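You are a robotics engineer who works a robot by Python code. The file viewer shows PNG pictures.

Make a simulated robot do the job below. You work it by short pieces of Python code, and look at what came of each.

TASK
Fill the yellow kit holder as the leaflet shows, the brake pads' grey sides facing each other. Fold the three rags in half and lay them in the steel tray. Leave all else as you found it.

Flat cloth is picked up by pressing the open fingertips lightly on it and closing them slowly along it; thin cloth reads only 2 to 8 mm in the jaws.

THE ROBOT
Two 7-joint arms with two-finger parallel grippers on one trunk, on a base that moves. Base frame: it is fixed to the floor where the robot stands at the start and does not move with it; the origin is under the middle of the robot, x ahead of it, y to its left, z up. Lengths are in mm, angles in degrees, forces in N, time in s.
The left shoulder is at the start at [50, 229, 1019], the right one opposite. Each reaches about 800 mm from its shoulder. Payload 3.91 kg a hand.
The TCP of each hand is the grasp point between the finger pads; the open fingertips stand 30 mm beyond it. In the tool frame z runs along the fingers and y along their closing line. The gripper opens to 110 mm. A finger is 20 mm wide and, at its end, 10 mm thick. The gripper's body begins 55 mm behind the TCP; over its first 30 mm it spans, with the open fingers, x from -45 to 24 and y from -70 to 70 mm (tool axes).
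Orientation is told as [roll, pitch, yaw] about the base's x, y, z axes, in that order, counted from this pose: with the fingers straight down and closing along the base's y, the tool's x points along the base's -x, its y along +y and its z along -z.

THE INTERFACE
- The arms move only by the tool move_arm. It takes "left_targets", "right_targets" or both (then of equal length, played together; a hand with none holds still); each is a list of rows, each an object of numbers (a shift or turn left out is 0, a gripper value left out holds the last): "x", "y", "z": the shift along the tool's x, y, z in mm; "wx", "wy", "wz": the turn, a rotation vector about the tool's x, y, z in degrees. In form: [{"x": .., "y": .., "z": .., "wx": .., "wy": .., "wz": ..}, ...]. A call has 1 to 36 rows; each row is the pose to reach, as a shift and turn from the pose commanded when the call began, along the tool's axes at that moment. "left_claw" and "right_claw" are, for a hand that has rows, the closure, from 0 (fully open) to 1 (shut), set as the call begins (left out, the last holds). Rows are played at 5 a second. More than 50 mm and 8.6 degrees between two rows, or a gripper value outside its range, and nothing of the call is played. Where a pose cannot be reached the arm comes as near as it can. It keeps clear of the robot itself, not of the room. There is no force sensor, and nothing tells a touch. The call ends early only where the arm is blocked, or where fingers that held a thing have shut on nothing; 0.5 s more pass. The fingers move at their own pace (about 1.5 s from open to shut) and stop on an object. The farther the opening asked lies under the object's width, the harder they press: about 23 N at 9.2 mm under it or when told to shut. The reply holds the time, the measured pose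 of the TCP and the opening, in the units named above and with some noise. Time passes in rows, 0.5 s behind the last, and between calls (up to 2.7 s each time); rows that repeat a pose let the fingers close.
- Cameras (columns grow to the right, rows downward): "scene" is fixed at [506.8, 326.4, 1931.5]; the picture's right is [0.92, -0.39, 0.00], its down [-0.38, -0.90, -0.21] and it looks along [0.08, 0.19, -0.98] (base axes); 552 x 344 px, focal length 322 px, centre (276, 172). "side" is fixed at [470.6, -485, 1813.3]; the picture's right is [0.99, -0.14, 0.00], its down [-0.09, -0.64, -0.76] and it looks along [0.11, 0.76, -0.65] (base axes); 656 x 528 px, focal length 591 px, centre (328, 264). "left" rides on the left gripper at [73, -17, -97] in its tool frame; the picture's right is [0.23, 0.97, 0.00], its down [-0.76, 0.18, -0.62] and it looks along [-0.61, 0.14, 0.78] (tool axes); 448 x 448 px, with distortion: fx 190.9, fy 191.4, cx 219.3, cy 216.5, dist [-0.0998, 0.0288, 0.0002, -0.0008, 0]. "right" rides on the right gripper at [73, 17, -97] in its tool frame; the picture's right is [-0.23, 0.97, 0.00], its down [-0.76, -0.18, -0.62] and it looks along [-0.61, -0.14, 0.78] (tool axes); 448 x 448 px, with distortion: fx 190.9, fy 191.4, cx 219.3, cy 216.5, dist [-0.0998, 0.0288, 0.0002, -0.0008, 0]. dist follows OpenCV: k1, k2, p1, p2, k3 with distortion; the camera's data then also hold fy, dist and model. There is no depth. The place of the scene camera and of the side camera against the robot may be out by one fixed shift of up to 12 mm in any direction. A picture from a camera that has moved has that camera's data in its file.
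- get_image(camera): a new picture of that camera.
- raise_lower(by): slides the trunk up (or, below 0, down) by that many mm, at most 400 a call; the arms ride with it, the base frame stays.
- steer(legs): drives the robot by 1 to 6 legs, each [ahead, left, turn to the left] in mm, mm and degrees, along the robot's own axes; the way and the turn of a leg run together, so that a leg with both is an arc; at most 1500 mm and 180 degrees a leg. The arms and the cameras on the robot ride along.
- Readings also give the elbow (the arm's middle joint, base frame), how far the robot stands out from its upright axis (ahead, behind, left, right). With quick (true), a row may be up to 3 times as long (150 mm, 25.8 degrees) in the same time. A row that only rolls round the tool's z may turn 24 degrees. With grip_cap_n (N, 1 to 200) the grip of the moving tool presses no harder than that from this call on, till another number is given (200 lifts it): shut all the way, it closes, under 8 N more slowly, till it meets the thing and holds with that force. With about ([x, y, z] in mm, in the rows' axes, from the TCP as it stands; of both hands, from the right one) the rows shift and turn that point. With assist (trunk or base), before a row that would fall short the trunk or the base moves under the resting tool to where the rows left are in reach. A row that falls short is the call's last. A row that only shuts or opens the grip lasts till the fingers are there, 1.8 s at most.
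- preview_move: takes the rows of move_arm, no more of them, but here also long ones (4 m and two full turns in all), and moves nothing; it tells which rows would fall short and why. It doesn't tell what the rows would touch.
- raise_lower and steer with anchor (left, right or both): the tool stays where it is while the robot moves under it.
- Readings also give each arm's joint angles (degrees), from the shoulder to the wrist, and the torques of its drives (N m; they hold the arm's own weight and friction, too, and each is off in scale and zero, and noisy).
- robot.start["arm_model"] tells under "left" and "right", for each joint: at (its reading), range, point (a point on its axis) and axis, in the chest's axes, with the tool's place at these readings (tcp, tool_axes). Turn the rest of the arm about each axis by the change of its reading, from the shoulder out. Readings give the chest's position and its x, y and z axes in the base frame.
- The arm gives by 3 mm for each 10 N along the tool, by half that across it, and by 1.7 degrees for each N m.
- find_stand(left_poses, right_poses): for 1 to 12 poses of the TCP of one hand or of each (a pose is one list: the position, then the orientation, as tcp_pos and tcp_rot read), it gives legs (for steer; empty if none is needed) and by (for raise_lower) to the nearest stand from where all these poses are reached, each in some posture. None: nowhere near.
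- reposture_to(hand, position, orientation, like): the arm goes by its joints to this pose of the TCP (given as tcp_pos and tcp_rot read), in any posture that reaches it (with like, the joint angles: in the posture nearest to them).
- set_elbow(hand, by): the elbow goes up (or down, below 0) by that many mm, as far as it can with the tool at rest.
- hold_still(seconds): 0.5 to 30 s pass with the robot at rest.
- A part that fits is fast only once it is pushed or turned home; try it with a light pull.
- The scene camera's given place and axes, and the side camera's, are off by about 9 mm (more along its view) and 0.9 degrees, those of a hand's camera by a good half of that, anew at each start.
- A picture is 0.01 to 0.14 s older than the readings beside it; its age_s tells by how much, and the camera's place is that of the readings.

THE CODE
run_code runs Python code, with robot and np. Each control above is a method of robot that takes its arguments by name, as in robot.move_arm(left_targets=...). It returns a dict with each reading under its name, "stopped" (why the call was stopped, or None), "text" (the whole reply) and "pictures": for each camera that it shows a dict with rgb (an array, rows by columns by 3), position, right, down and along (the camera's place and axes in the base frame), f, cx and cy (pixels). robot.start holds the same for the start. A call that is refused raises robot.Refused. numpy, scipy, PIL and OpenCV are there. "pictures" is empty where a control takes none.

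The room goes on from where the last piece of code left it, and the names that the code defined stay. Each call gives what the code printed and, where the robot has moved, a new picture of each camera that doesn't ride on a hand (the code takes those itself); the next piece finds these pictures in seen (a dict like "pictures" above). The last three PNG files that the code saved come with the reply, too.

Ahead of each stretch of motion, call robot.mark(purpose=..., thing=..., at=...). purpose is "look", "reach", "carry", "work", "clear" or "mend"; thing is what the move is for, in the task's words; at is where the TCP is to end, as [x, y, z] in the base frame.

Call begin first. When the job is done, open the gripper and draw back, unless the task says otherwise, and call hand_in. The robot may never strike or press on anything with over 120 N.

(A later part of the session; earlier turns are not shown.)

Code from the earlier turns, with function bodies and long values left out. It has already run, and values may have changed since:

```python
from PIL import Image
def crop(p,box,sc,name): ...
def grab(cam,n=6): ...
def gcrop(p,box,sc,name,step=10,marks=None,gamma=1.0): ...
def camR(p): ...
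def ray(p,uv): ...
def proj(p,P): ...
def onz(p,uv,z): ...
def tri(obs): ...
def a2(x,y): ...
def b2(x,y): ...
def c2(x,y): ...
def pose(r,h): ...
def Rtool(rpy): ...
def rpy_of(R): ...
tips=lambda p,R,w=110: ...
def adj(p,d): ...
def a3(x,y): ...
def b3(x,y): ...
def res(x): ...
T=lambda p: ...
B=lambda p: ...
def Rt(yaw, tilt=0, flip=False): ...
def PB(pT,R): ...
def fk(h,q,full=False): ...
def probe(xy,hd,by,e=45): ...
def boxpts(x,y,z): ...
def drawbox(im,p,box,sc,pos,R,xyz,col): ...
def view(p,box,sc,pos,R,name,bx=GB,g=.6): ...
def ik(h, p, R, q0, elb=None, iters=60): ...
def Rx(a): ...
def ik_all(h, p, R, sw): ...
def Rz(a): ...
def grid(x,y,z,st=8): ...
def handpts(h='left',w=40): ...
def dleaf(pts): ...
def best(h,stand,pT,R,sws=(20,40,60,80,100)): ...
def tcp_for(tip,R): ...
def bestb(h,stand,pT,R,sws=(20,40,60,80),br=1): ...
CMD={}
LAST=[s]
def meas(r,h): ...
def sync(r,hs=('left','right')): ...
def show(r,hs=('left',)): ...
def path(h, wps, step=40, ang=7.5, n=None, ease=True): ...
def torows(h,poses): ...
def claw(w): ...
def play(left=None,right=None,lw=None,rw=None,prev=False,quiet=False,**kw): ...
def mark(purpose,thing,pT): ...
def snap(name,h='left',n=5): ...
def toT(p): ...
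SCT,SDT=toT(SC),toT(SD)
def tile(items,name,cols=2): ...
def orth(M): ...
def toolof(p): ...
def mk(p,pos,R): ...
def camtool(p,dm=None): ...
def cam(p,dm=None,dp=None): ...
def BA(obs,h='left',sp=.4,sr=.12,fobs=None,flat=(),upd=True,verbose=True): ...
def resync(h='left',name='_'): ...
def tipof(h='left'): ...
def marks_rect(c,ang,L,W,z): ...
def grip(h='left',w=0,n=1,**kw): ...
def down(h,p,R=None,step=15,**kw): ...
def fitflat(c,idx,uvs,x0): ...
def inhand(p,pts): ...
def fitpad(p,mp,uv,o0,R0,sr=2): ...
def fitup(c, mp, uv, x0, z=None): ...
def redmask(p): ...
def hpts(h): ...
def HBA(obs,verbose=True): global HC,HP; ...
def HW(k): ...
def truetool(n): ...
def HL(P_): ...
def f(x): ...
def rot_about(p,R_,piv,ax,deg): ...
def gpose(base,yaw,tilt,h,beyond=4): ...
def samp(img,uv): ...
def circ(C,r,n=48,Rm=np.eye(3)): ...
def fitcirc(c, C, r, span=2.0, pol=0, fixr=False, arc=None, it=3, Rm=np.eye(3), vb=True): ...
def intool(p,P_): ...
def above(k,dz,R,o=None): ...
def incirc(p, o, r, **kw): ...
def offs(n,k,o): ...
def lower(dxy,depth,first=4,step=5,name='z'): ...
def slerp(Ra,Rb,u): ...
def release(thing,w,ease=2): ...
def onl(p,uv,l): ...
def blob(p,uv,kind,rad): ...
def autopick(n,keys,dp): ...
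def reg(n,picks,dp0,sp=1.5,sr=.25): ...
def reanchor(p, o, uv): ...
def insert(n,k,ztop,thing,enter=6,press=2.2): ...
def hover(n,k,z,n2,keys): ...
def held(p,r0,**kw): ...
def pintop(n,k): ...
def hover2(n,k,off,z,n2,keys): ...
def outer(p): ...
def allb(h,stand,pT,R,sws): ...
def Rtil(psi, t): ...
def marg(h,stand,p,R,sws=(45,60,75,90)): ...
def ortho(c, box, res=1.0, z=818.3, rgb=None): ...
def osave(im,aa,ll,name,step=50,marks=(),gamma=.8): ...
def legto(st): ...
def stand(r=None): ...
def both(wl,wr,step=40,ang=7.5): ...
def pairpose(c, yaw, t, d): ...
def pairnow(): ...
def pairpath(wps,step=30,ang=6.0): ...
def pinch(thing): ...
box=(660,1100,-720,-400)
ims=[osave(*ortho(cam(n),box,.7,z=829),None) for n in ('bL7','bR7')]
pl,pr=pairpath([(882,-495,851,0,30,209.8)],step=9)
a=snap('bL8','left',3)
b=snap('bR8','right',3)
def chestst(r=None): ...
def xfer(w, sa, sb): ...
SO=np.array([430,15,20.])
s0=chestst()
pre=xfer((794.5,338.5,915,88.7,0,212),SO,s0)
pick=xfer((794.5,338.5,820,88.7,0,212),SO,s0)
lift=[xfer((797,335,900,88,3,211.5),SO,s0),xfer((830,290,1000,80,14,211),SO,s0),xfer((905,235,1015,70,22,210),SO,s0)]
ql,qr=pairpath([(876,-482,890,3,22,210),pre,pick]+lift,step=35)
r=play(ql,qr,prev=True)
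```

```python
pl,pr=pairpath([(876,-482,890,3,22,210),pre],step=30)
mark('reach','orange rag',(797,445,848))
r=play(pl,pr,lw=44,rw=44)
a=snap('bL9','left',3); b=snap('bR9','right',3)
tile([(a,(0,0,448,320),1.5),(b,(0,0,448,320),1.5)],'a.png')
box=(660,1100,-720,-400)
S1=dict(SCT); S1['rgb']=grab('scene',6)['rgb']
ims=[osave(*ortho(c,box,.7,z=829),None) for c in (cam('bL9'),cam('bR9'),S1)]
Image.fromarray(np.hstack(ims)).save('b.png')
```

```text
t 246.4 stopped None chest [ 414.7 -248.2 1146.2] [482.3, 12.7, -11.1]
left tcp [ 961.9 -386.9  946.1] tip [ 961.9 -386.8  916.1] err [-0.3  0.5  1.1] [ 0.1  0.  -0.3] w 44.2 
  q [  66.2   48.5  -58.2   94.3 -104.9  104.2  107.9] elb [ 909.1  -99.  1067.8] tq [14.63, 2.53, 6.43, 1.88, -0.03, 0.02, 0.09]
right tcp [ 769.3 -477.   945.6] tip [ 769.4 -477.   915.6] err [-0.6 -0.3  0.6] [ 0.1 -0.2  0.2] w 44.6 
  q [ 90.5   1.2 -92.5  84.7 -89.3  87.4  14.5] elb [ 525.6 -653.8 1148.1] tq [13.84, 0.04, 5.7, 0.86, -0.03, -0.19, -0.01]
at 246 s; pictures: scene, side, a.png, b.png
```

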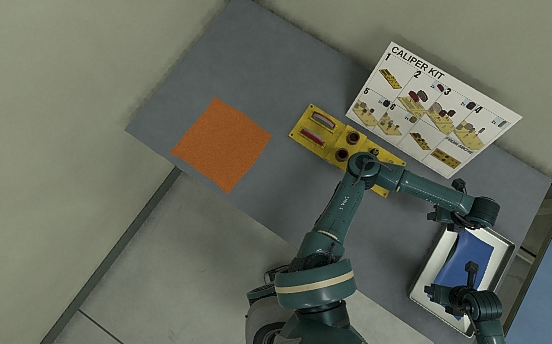

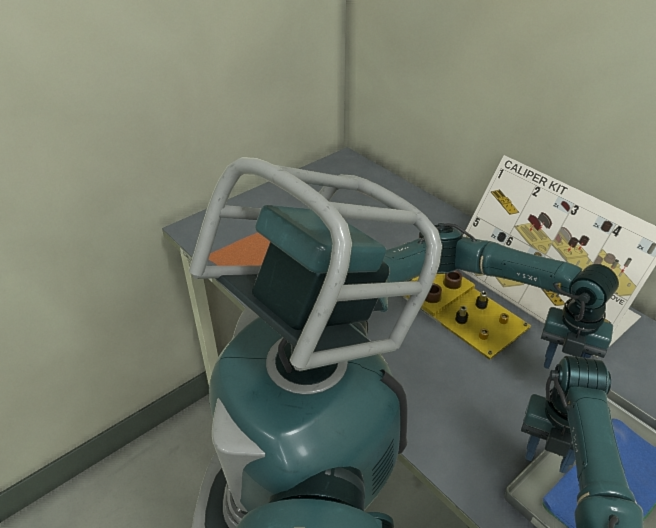

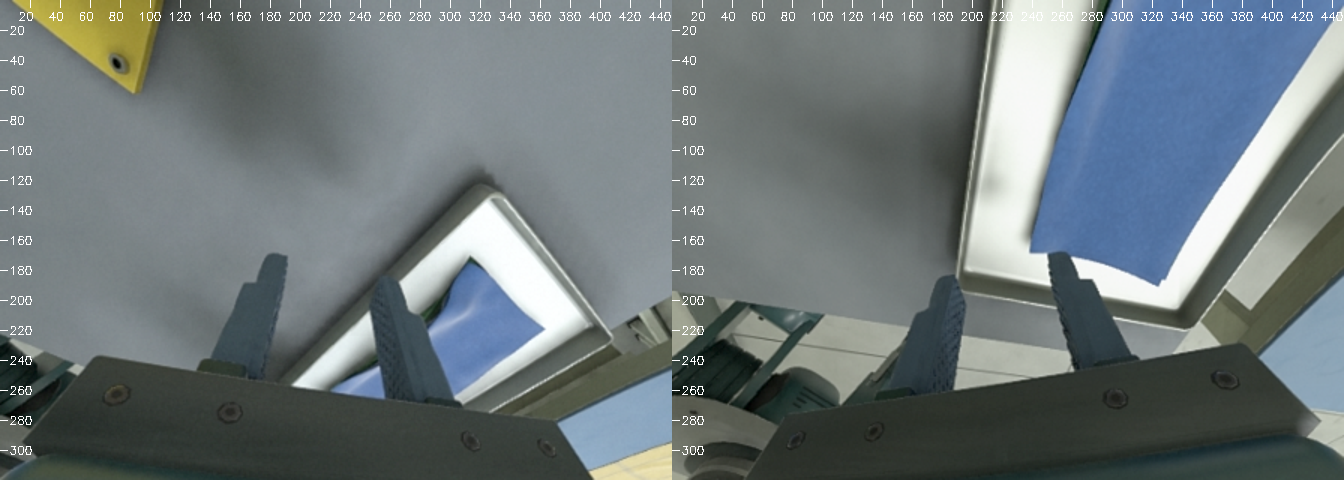

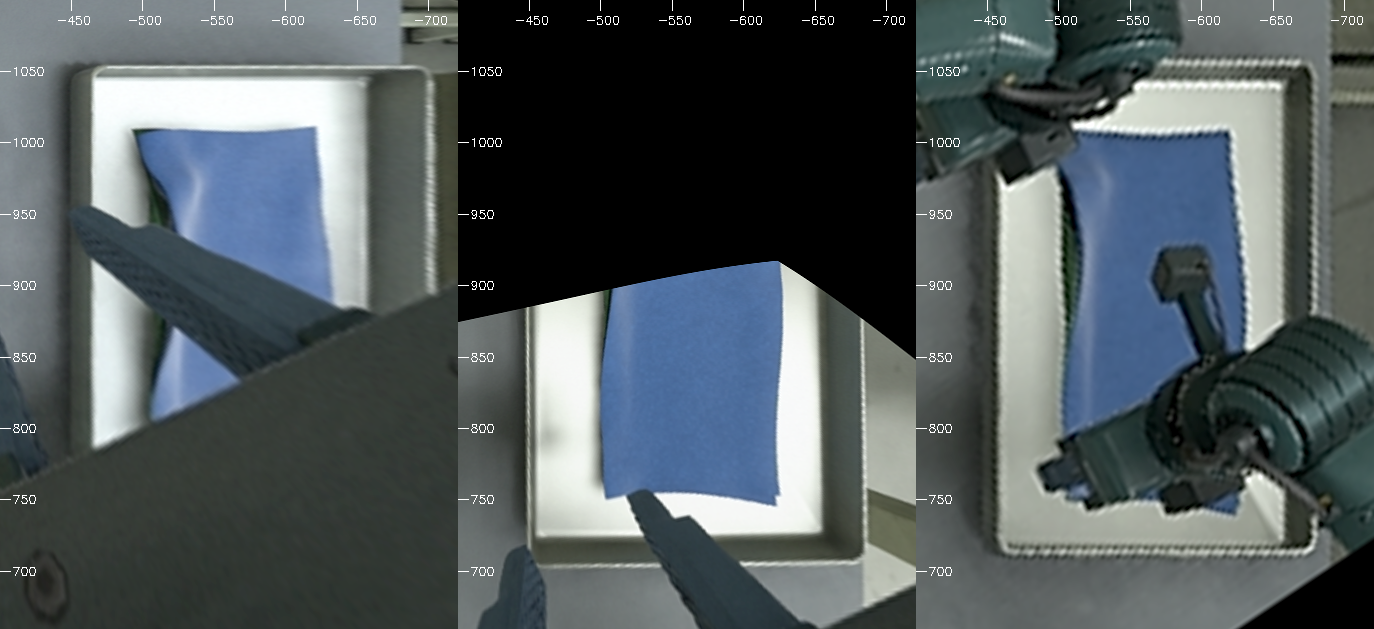

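```python
def legs2(sa,pts):
    out=[]; s=np.array(sa,float)
    for st in pts:
        th=np.radians(st[2]-s[2]); d=Rz(-s[2])[:2,:2]@(np.array(st[:2],float)-s[:2])
        V=np.eye(2) if abs(th)<1e-4 else np.array([[np.sin(th),-(1-np.cos(th))],[1-np.cos(th),np.sin(th)]])/th
        v=np.linalg.solve(V,d); out.append([float(v[0]),float(v[1]),float(np.degrees(th))]); s=np.array(st,float)
    return out
s0=chestst(); lg=legs2(s0,[(425,-117,-12),SO]); print(lg)
r=robot.steer(legs=lg); sync(r); show(r,('left','right')); print(chestst()); print(pairnow())
a=snap('oL0','left',4); b=snap('oR0','right',4)
box=(620,1000,160,530)
S1=dict(SCT); S1['rgb']=grab('scene',6)['rgb']
ims=[osave(*ortho(cam(n),box,.7),None,marks=[CMD['left'][0],CMD['right'][0]]) for n in ('oL0','oR0')]
Image.fromarray(np.hstack(ims)).save('b.png')
s=grab('side',6); gcrop(s,(490,370,656,528),5,'a.png',20,gamma=.8)
```

```text
[[-52.97773207043378, 122.29784592831436, 31.783917885079788], [14.381868600667964, 133.05222318972912, 32.0]]
t 250.0 stopped None chest [ 428.4   10.9 1146.3] [356.1, 240.5, 53.7]
left tcp [787.4 446.8 945.4] tip [787.4 446.8 915.4] err [0. 0. 0.] [0. 0. 0.] w 44.2 
  q [  66.1   48.4  -58.2   94.3 -105.   104.1  108. ] elb [ 504.6  522.1 1066.9] tq [15.33, 2.73, 6.22, 1.4, -0.09, 0.05, 0.08]
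right tcp [786.7 234.6 945.3] tip [786.7 234.6 915.3] err [0. 0. 0.] [0. 0. 0.] w 44.6 
  q [ 90.5   1.2 -92.5  84.7 -89.4  87.5  14.7] elb [ 842.4  -61.  1148.1] tq [14.01, -0.06, 6.26, 0.74, 0.06, -0.19, -0.09]
[428.4  10.9  21. ]
[787.  340.7 915.4  89.8  -0.  212.2]
at 250 s; pictures: scene, side, b.png, a.png
```

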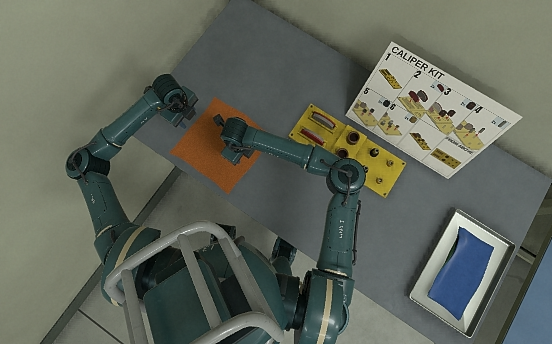

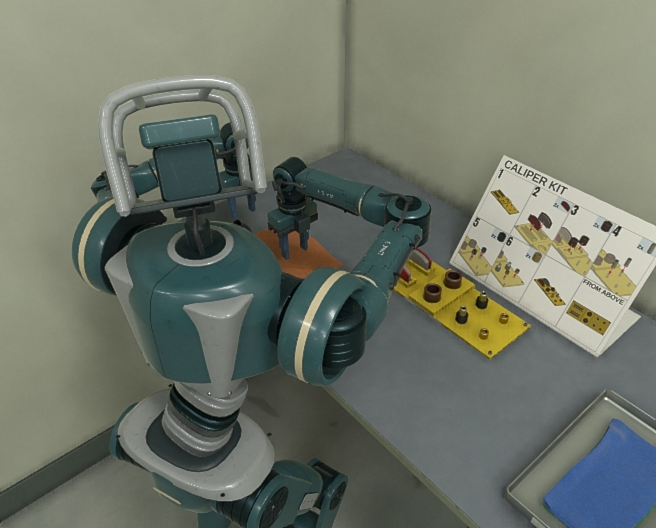

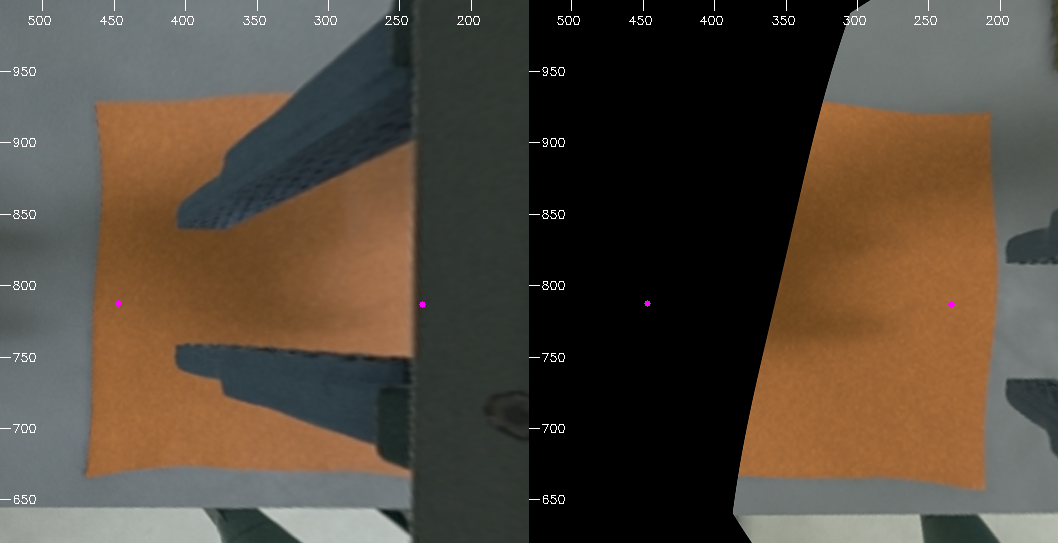

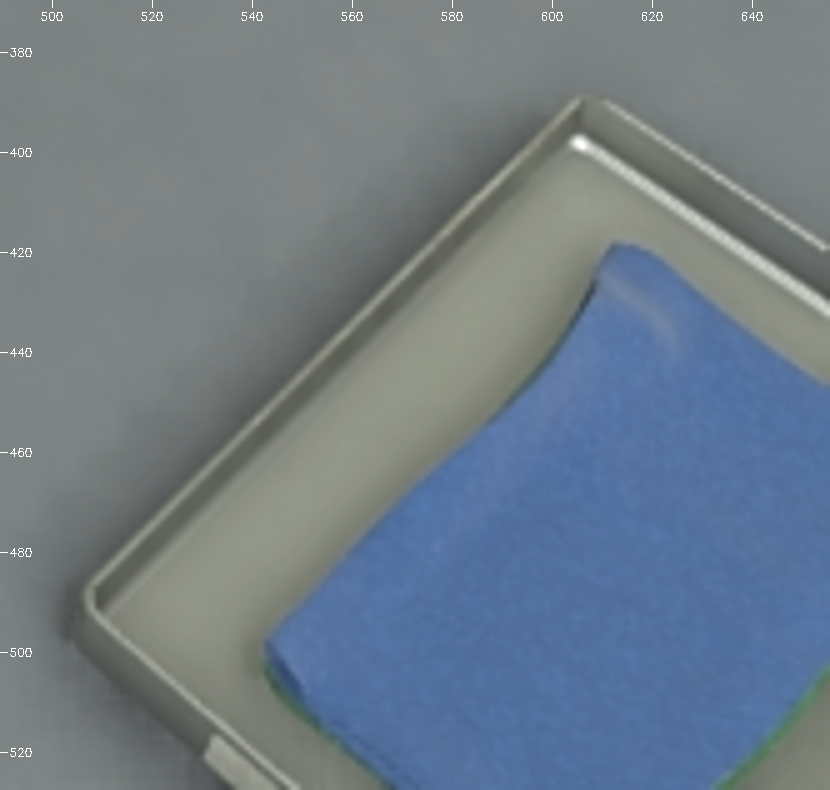

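```python
RO=Rt(267.7)
pl,pr=both([((799,438.5,875),RO)],[((790.5,227,875),RO)],step=25)
r=play(pl,pr)
a=snap('oL1','left',4); b=snap('oR1','right',4)
box=(620,1000,160,530)
ims=[osave(*ortho(cam(n),box,.7),None,marks=[CMD['left'][0],CMD['right'][0]]) for n in ('oL1','oR1')]
Image.fromarray(np.hstack(ims)).save('b.png')
for n,h in(('oL1','left'),('oR1','right')):
    im,aa,ll=ortho(cam(n),box,.5); m=(im[...,0].astype(int)-im[...,2]>35)
    p=CMD[h][0]
    for dl in(-15,0,15):
        j=np.argmin(abs(ll-p[1]-dl)); k=np.where(m[:,j]&(aa<945))[0]; print(h,ll[j],aa[k.min()],aa[k.max()],(aa[k.min()]+aa[k.max()])/2)
    i=np.argmin(abs(aa-p[0])); k=np.where(m[i])[0]; print('  l',ll[k.min()],ll[k.max()])
```

```text
t 251.3 stopped None chest [ 428.3   11.5 1146.3] [355.9, 240.8, 53.8]
left tcp [799.  438.5 875. ] tip [798.9 438.5 845. ] err [0. 0. 0.] [0.  0.2 0. ] w 44.2 
  q [  60.4   45.5  -61.7   90.3 -110.3   96.2  105.4] elb [ 509.3  511.1 1041.1] tq [14.46, 3.86, 6.34, 2.5, -0.05, -0.06, 0.09]
right tcp [789.6 227.6 874.8] tip [789.6 227.6 844.8] err [-0.9  0.6 -0.2] [ 0.1 -0.   0. ] w 44.6 
  q [ 84.1   2.  -97.9  84.1 -95.2  81.3  16.2] elb [ 841.7  -65.4 1111. ] tq [14.56, -0.83, 6.42, 1.32, 0.07, -0.07, -0.14]
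left 423.5 929.5 672.5 801.0
left 438.5 929.5 671.0 800.25
left 453.5 929.0 668.5 798.75
  l 464.0 322.5
right 212.0 922.0 657.5 789.75
right 227.0 921.0 658.0 789.5
right 242.0 921.0 661.0 791.0
  l 336.0 203.5
at 251 s; pictures: scene, side, b.png
```

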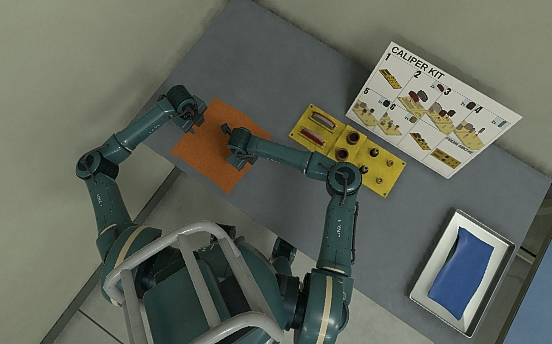

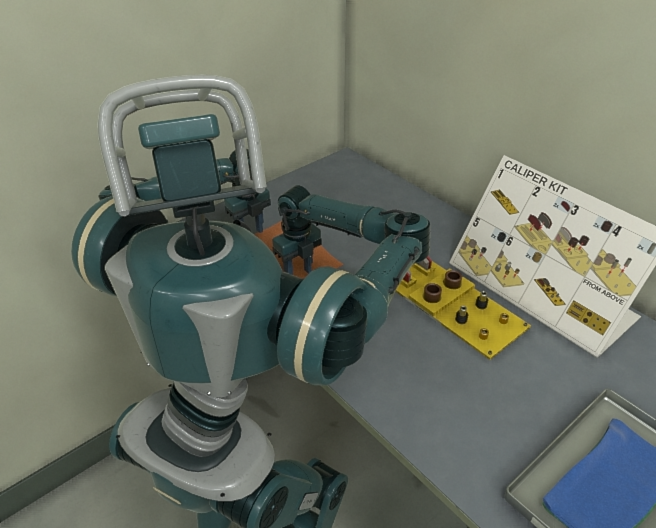

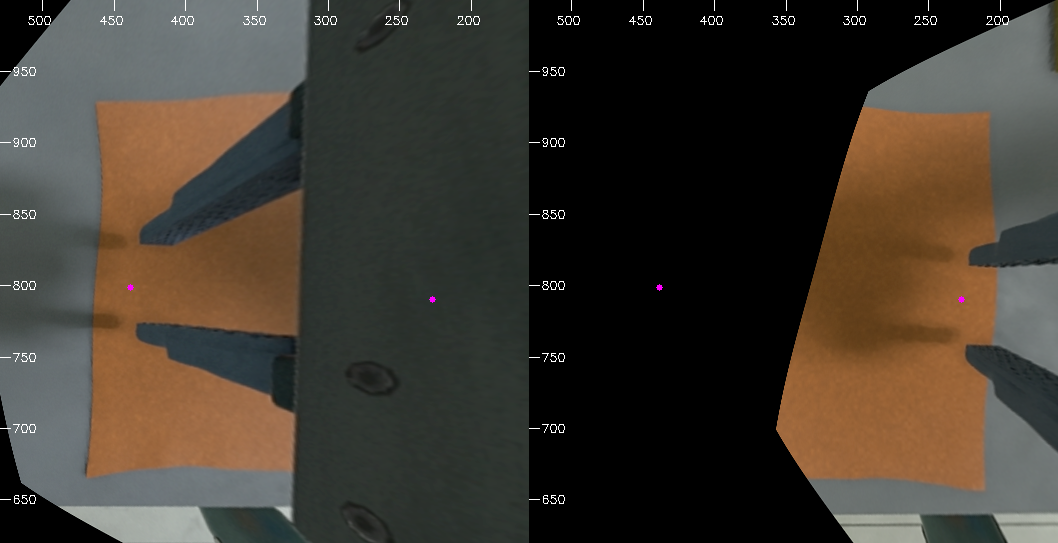

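```python
RO=Rt(267.3)
pl,pr=both([((800,438.5,848.2),RO)],[((790,228,849),RO)],step=11)
r=play(pl,pr)
g=[meas(r,h)[0][2]-CMD[h][0][2] for h in('left','right')]; print(g)
if min(g)>1.4 and max(g)<4.2:
    mark('work','orange rag',CMD['left'][0])
    r=play([CMD['left']],[CMD['right']],lw=0,rw=0,grip_cap_n=7.5)
    a=snap('oL4','left',3); b=snap('oR4','right',3)
    tile([(a,(60,60,380,300),2.1),(b,(60,60,380,300),2.1)],'a.png')
    ims=[osave(*ortho(cam(n),box,.7),None,marks=[CMD['left'][0],CMD['right'][0]]) for n in ('oL4','oR4')]
    Image.fromarray(np.hstack(ims)).save('b.png')
```

```text
t 252.5 stopped None chest [ 427.9   11.2 1146.4] [355.9, 240.7, 53.8]
left tcp [799.2 439.  850.5] tip [799.2 439.  820.5] err [-0.8  0.5  2.3] [0.1 0.1 0. ] w 44.2 
  q [  58.2   44.9  -62.7   88.7 -112.    93.1  104.2] elb [ 507.7  508.4 1032.1] tq [13.01, 2.96, 5.28, 2.54, 0.09, -0.27, 0.07]
right tcp [789.9 228.2 851.3] tip [789.9 228.2 821.3] err [-0.1  0.2  2.3] [ 0.1 -0.  -0.1] w 44.6 
  q [ 81.8   1.3 -99.5  82.4 -97.   79.3  16.1] elb [ 838.9  -62.4 1098.9] tq [12.65, -2.31, 5.23, 1.13, 0.19, -0.17, -0.12]
[np.float64(2.2999999999999545), np.float64(2.2999999999999545)]
t 256.3 stopped None chest [ 428.    11.3 1146.2] [355.9, 240.8, 53.8]
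left tcp [800.2 438.6 850.7] tip [800.2 438.7 820.7] err [0.2 0.1 2.5] [ 0.1 -0.1  0. ] w 0.0 
  q [  58.2   44.9  -62.7   88.7 -112.1   92.9  104.2] elb [ 507.7  508.4 1032.1] tq [12.74, 4.07, 5.29, 2.12, 0.01, 0.04, 0.05]
right tcp [789.5 228.8 850.9] tip [789.4 228.9 820.9] err [-0.5  0.8  1.9] [0.2 0.3 0.1] w 2.3 
  q [ 81.7   1.3 -99.4  82.2 -96.8  79.2  15.9] elb [ 839.   -62.5 1098.1] tq [12.24, -1.17, 5.01, 0.81, 0.05, 0.24, -0.13]
at 256 s; pictures: scene, side, a.png, b.png
```

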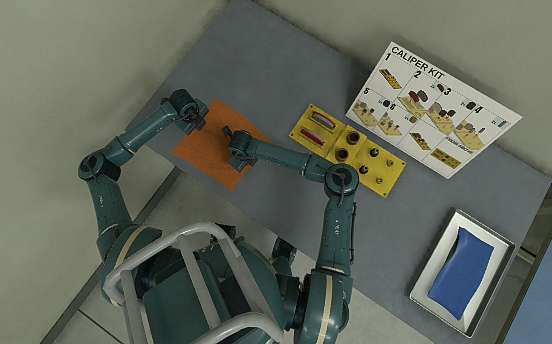

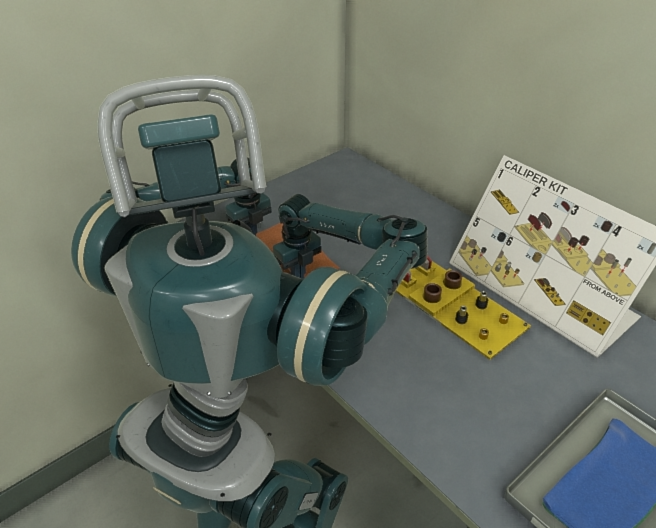

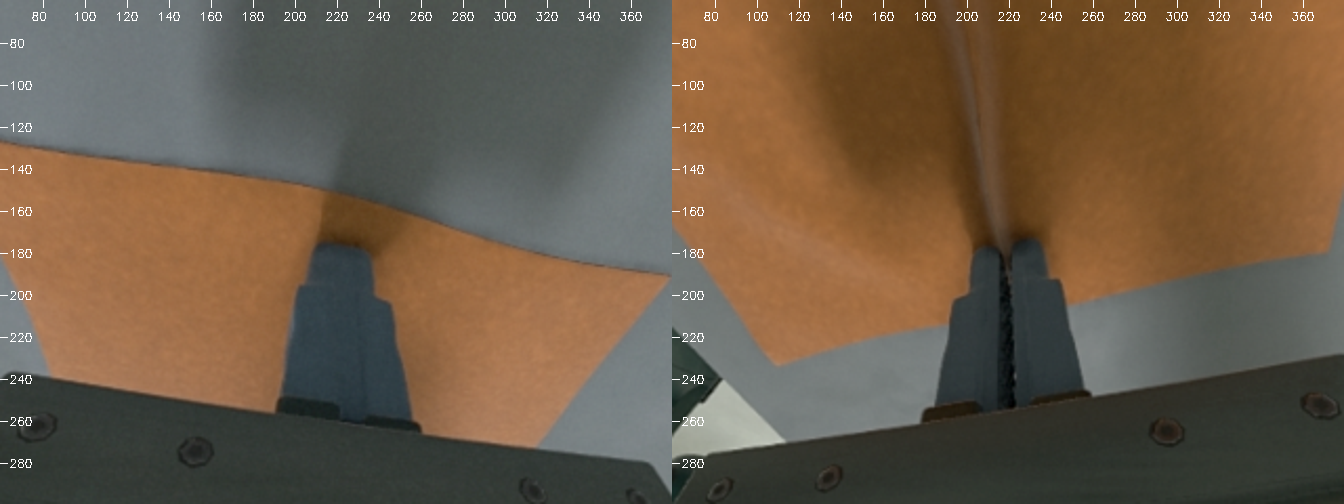

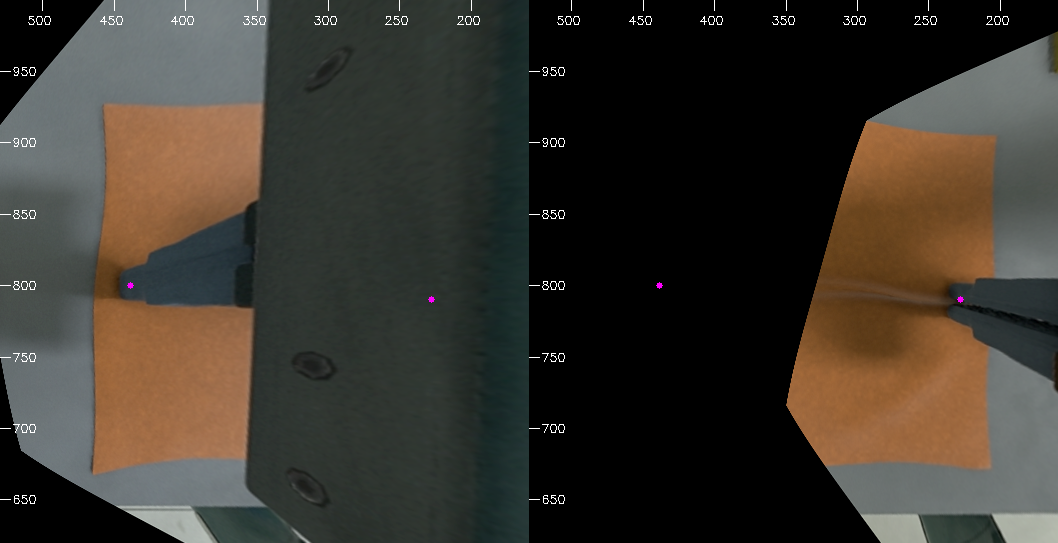

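```python
mark('mend','orange rag',(799.7,436,847))
r=play(left=[(np.array([800,438.5,856.]),RO),(np.array([800,437,859.]),RO),(np.array([800,436,859.]),RO)],lw=48,grip_cap_n=22)
r=play(left=[(np.array([799.7,436,852.]),RO),(np.array([799.7,436,847.]),RO)])
a=snap('oL5','left',3)
tile([(a,(120,90,330,300),3.2)],'a.png',1)
```

```text
t 258.0 stopped None chest [ 428.1   11.4 1146.2] [355.9, 240.8, 53.8]
left tcp [800.7 435.9 858.8] tip [800.8 435.9 828.8] err [ 0.7 -0.1 -0.2] [ 0.1 -0.2 -0.1] w 47.9 
  q [  58.9   44.9  -62.4   89.6 -111.6   94.   104.9] elb [ 508.9  508.7 1033.8] tq [15.49, 3.29, 6.4, 1.97, -0.01, 0.07, 0.06]
t 258.6 stopped None chest [ 427.8   11.1 1146.3] [355.9, 240.8, 53.8]
left tcp [800.5 435.9 850.5] tip [800.6 436.  820.5] err [ 0.8 -0.1  3.5] [ 0.1 -0.2  0. ] w 48.2 
  q [  58.2   44.7  -62.7   89.  -112.2   93.   104.7] elb [ 508.5  507.9 1030.9] tq [11.25, 2.46, 4.48, 1.2, -0.17, -0.36, -0.01]
at 259 s; pictures: scene, side, a.png
```

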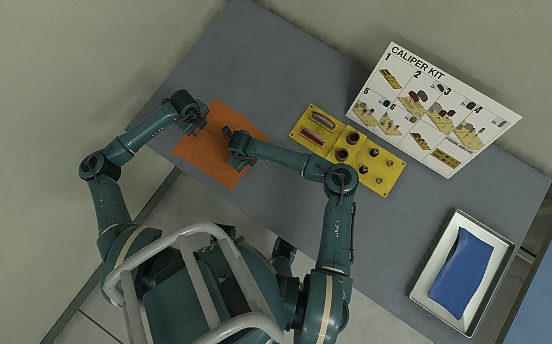

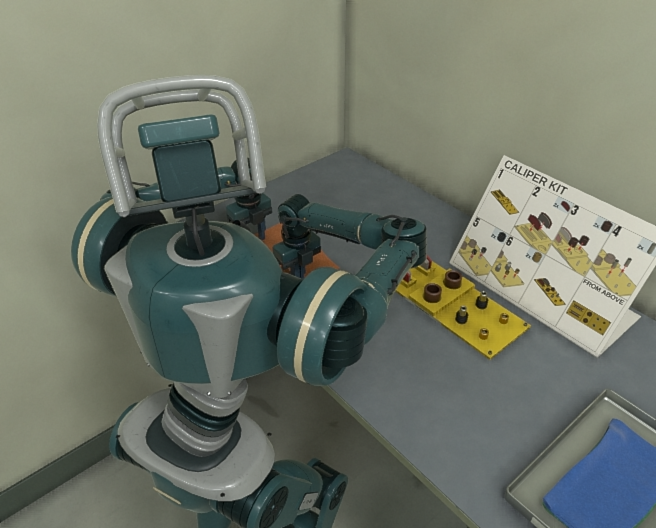

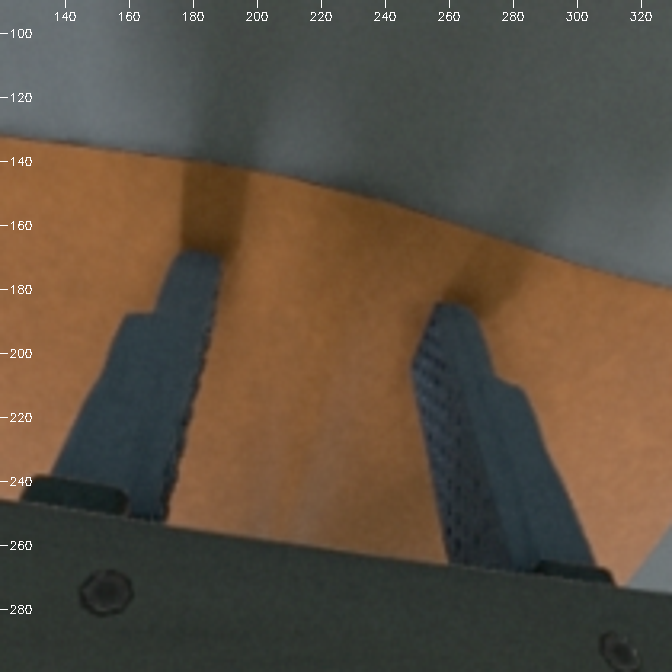

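```python
mark('work','orange rag',CMD['left'][0])
r=play(left=[CMD['left']],lw=0,grip_cap_n=7.5)
a=snap('oL6','left',3); b=snap('oR6','right',3)
tile([(a,(60,60,380,300),2.1),(b,(60,60,380,300),2.1)],'a.png')
ims=[osave(*ortho(cam(n),box,.7),None,marks=[CMD['left'][0],CMD['right'][0]]) for n in ('oL6','oR6')]
Image.fromarray(np.hstack(ims)).save('b.png')
```

```text
t 263.5 stopped None chest [ 428.2   11.2 1146.2] [355.9, 240.8, 53.8]
left tcp [802.3 436.  850.5] tip [802.6 436.  820.5] err [ 2.6 -0.   3.5] [ 0.1 -0.6  0. ] w 3.0 
  q [  58.2   44.6  -62.6   88.9 -112.3   92.6  104.6] elb [ 509.2  507.7 1030.8] tq [10.16, 4.49, 3.76, 1.71, 0.17, 0.34, 0.04]
at 264 s; pictures: scene, side, a.png, b.png
```

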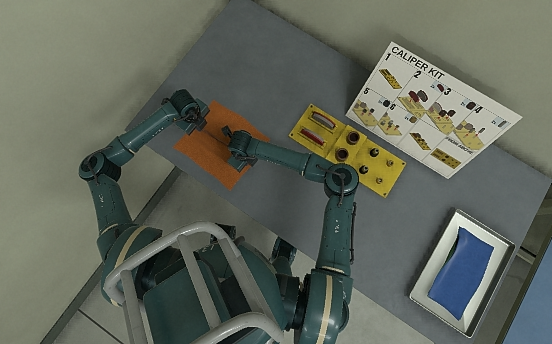

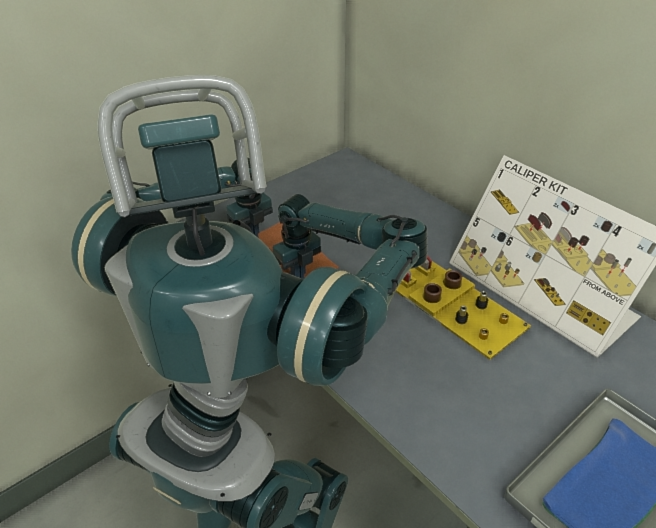

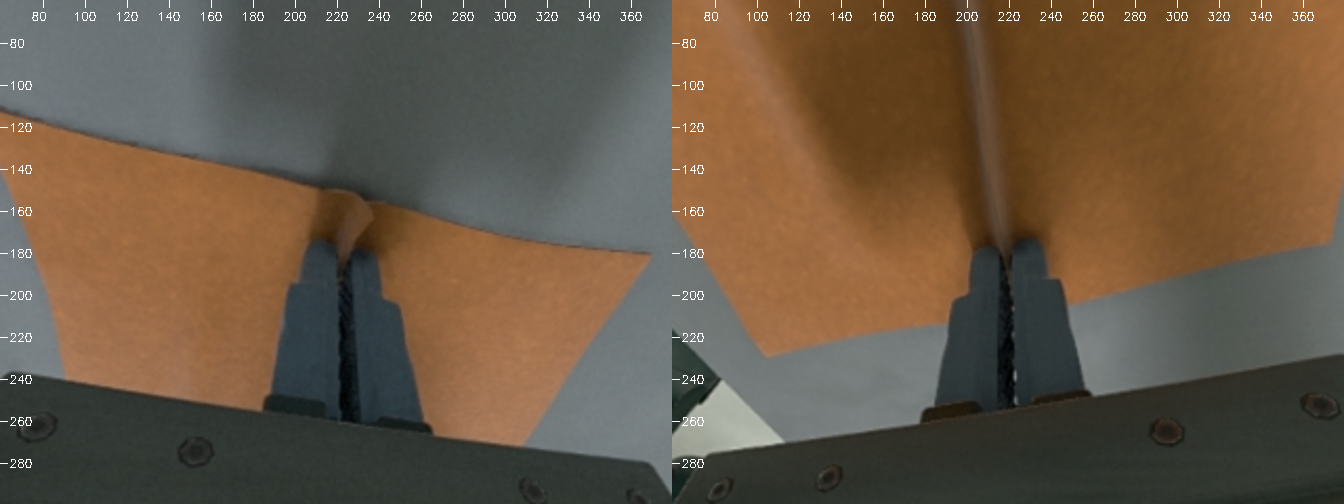

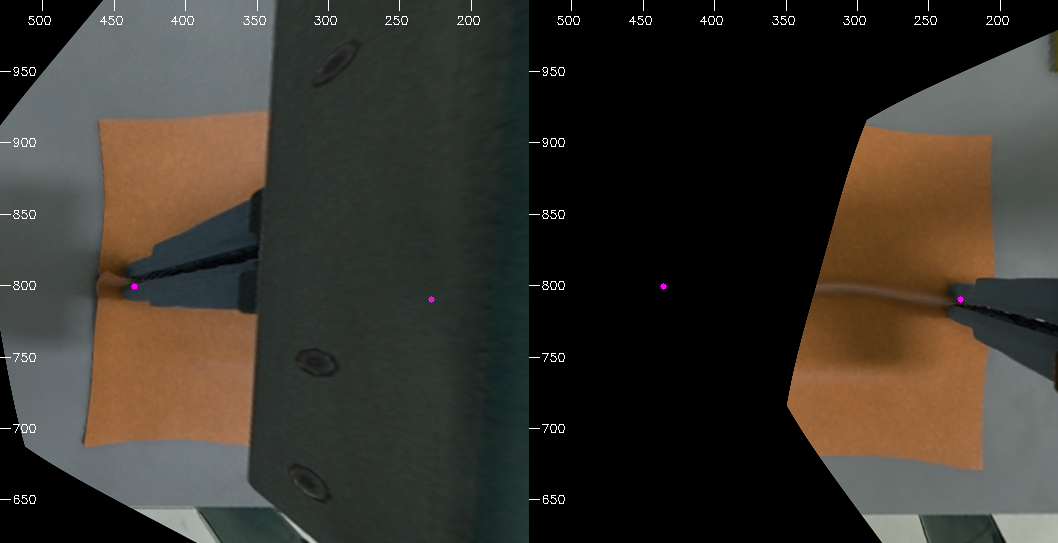

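```python
ST=np.array([415,-252,-43.7]); s0=chestst(); w0=pairnow(); print(s0,w0)
end=xfer((852,-618,1018,2,22,206.5),ST,s0); print(end)
pl,pr=pairpath([(797,330,900,86,3,207.5),(835,300,1000,79,13,207),end],step=28)
for u in np.linspace(0,1,7):
    s=s0+(ST-s0)*u+[10,0,0]; w2=xfer(end,s0,s); (c_,Rc_),_=pairpose(w2[:3],*w2[3:]); P=c_+handpts('left',5)@Rc_.T
    print(s.round(),c_.round(),'leaf',dleaf(P).round(),dleaf(np.array([c_+28*Rc_[:,0]+[0,0,-150]])).round())
print(len(pl)); r=play(pl,pr,prev=True); assert 'every row' in r['text']
mark('work','orange rag',pl[-1][0])
r=play(pl,pr,lw=0,rw=0,grip_cap_n=22)
a=snap('oL7','left',2); b=snap('oR7','right',2)
tile([(a,(0,0,448,320),1.5),(b,(0,0,448,320),1.5)],'a.png')
```

```text
[428.2  11.2  21. ] [794.9 332.  818.   87.3  -0.  208.2]
[ 945.8  250.  1018.    66.7   22.   206.5]
[438.  11.  21.] [ 986.  349. 1046.] leaf 377.0 376.0
[436. -33.  10.] [1038.  197. 1046.] leaf 242.0 216.0
[434. -77.  -1.] [1068.   36. 1046.] leaf 157.0 82.0
[ 432. -120.  -11.] [1076. -128. 1046.] leaf 151.0 69.0
[ 429. -164.  -22.] [1060. -292. 1046.] leaf 153.0 80.0
[ 427. -208.  -33.] [1023. -452. 1046.] leaf 175.0 125.0
[ 425. -252.  -44.] [ 965. -603. 1046.] leaf 258.0 268.0
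14
every row is in reach
t 266.8 stopped None chest [ 428.3   11.5 1146.3] [355.9, 240.7, 53.8]
left tcp [ 977.1  349.8 1045.3] tip [ 987.4  345.4 1017.5] err [ 0.9  0.5 -0.5] [0.  0.1 0.3] w 2.6 
  q [  81.7   19.9  -57.    62.8 -109.2   90.7   82.8] elb [ 636.5  433.2 1113.8] tq [19.73, 0.91, 5.68, 2.83, -0.06, -0.34, 0.1]
right tcp [ 894.6  160.  1045.9] tip [ 904.9  155.5 1018.1] err [-0.   0.5  0.1] [-0.3  0.1  0.2] w 2.3 
  q [104.8  10.4 -94.6  87.6 -94.4 100.   28.9] elb [ 849.1 -111.6 1223. ] tq [15.1, 0.02, 5.94, -0.47, -0.38, 0.17, -0.06]
at 267 s; pictures: scene, side, a.png
```

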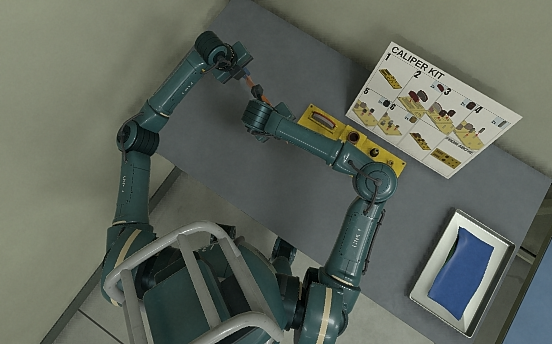

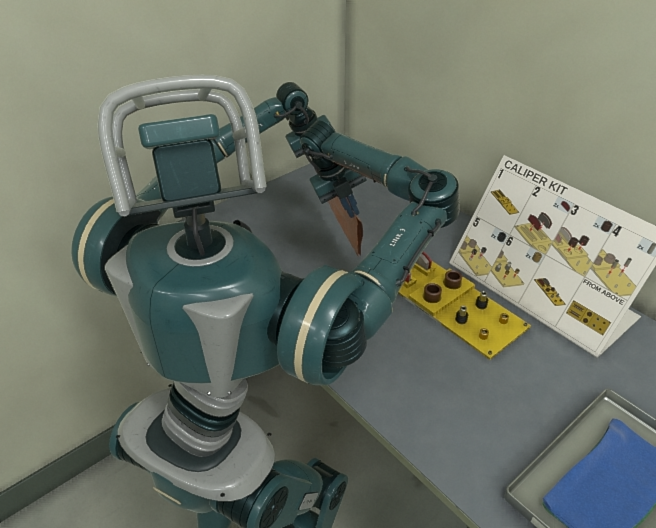

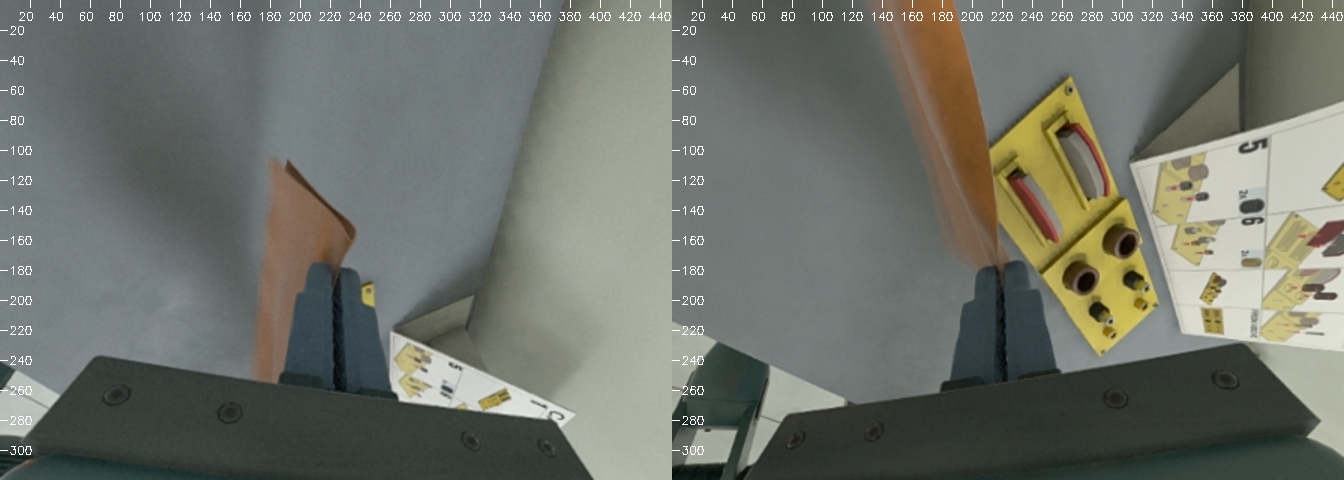

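```python
mark('carry','orange rag',(955,-603,1046))
lg=legs2(chestst(),[(418,-120,-11.5),ST]); print(lg)
r=robot.steer(legs=lg); sync(r); show(r,('left','right')); print(chestst()); print(pairnow())
a=snap('oL8','left',3); b=snap('oR8','right',3)
tile([(a,(0,0,448,320),1.5),(b,(0,0,448,320),1.5)],'a.png')
box=(660,1100,-720,-400)
ims=[osave(*ortho(cam(n),box,.7,z=830),None,marks=[CMD['left'][0],CMD['right'][0]]) for n in ('oL8','oR8')]
Image.fromarray(np.hstack(ims)).save('b.png')
```

```text
[[-21.483640935079386, -132.000465609988, -32.523998775423124], [59.27342925652761, -119.94096135114565, -32.2]]
t 271.3 stopped None chest [ 413.2 -256.3 1146.2] [485.2, 3.3, -10.5]
left tcp [ 956.2 -603.5 1045.4] tip [ 956.8 -614.7 1017.6] err [0. 0. 0.] [0. 0. 0.] w 2.6 
  q [  81.7   20.   -57.    63.  -109.2   90.6   82.9] elb [ 882.9 -260.5 1114.1] tq [19.39, 0.89, 5.65, 2.44, -0.07, -0.3, 0.01]
right tcp [ 749.7 -611.6 1046.1] tip [ 750.1 -622.9 1018.3] err [0. 0. 0.] [0. 0. 0.] w 2.3 
  q [104.8  10.3 -94.6  87.5 -94.4 100.1  29.3] elb [ 485.9 -689.1 1222.9] tq [14.28, -0.02, 5.96, -1.08, -0.27, 0.16, -0.09]
[ 413.2 -256.3  -43.2]
[ 853.4 -618.8 1017.9    2.3   22.   206.9]
at 272 s; pictures: scene, side, a.png, b.png
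```

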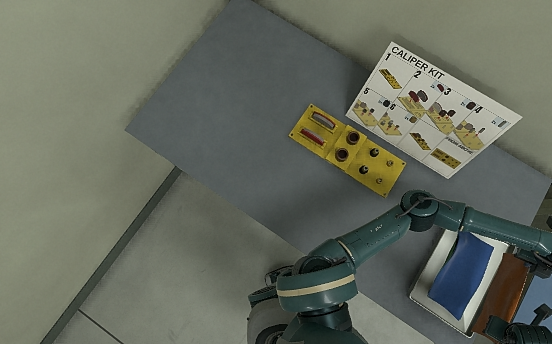

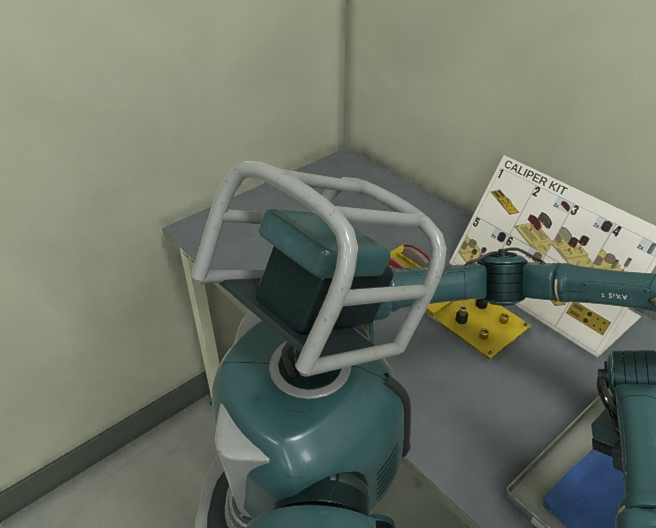

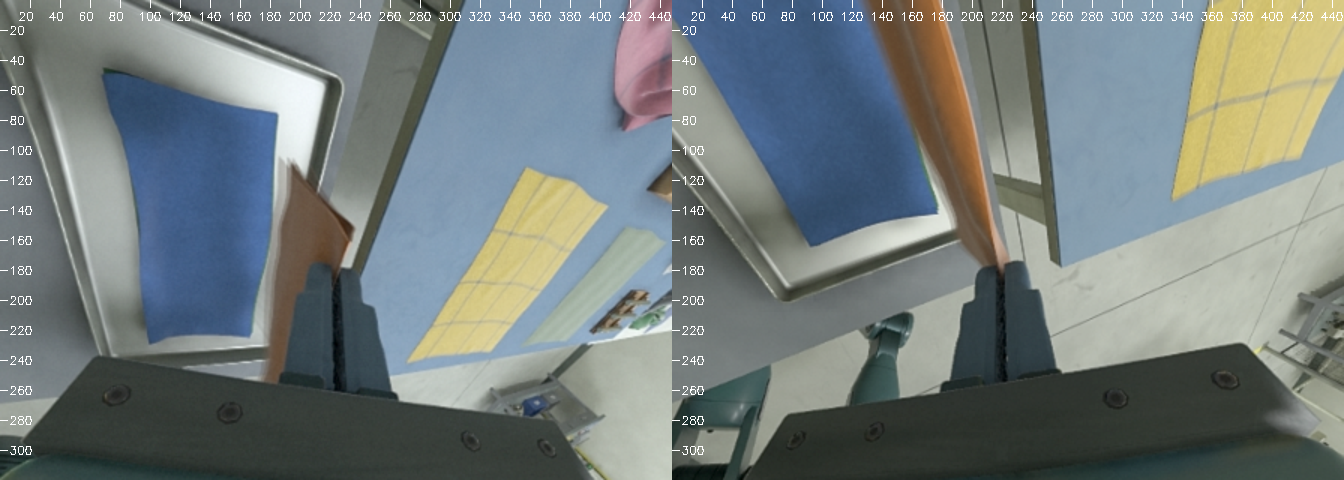

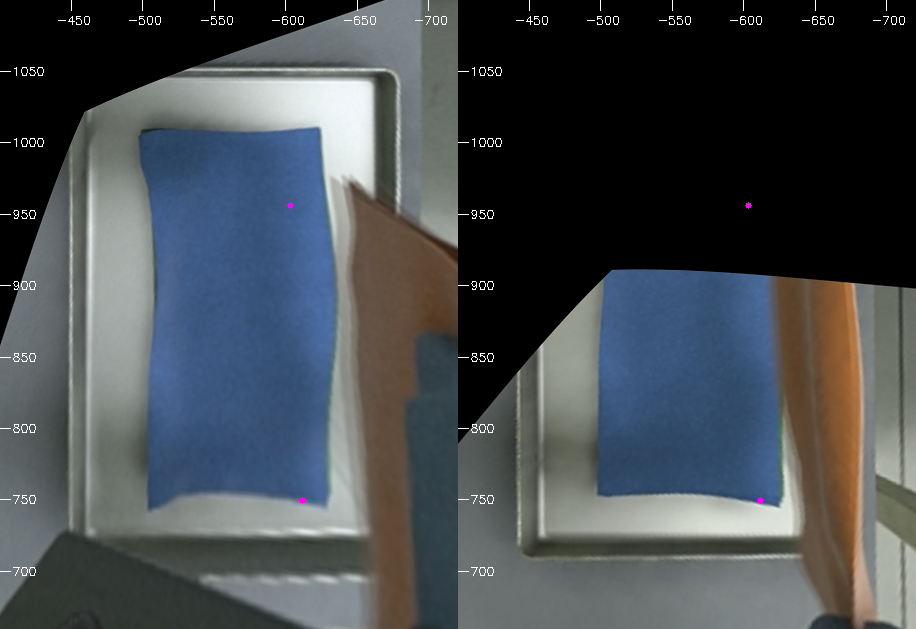

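```python
pl,pr=pairpath([(876,-626,978,.4,23,206.9),(880,-606,935,0,25,206.9),(880,-540,874,0,29,206.9),(880,-510,853,0,30,206.9)],step=16)
print(len(pl)); r=play(pl,pr,prev=True); assert 'every row' in r['text']
mark('carry','orange rag',pl[-1][0])
r=play(pl,pr)
a=snap('oL9','left',3); b=snap('oR9','right',3)
tile([(a,(100,0,400,260),2.2),(b,(100,0,400,260),2.2)],'a.png')
ims=[osave(*ortho(cam(n),box,.7,z=835),None) for n in ('oL9','oR9')]
Image.fromarray(np.hstack(ims)).save('b.png')
```

```text
16
every row is in reach
t 276.5 stopped None chest [ 413.1 -256.6 1146.3] [485.3, 3.1, -10.5]
left tcp [ 983.7 -495.6  879. ] tip [ 983.7 -510.5  852.9] err [ 0.2 -0.6  0. ] [ 0.3 -0.1  0.1] w 2.6 
  q [  54.8   42.9  -54.4   84.4 -108.3   67.8   74.3] elb [ 889.3 -117.2 1018.1] tq [15.72, 3.69, 6.46, 2.81, 0.09, -0.34, 0.01]
right tcp [ 776.5 -494.6  879.3] tip [ 776.6 -509.5  853.3] err [-0.1  0.4  0.3] [ 0.1 -0.2  0.1] w 2.3 
  q [  88.7  -12.5 -107.8   78.8 -107.6   95.2   50. ] elb [ 568.7 -599.3 1133.1] tq [13.2, -0.62, 5.1, 0.04, -0.28, 0.31, -0.09]
code104:6: RuntimeWarning: overflow encountered in cast
  uv=np.array(proj(c,P)).reshape(A.shape+(2,)).astype(np.float32)
at 277 s; pictures: scene, side, a.png, b.png
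```

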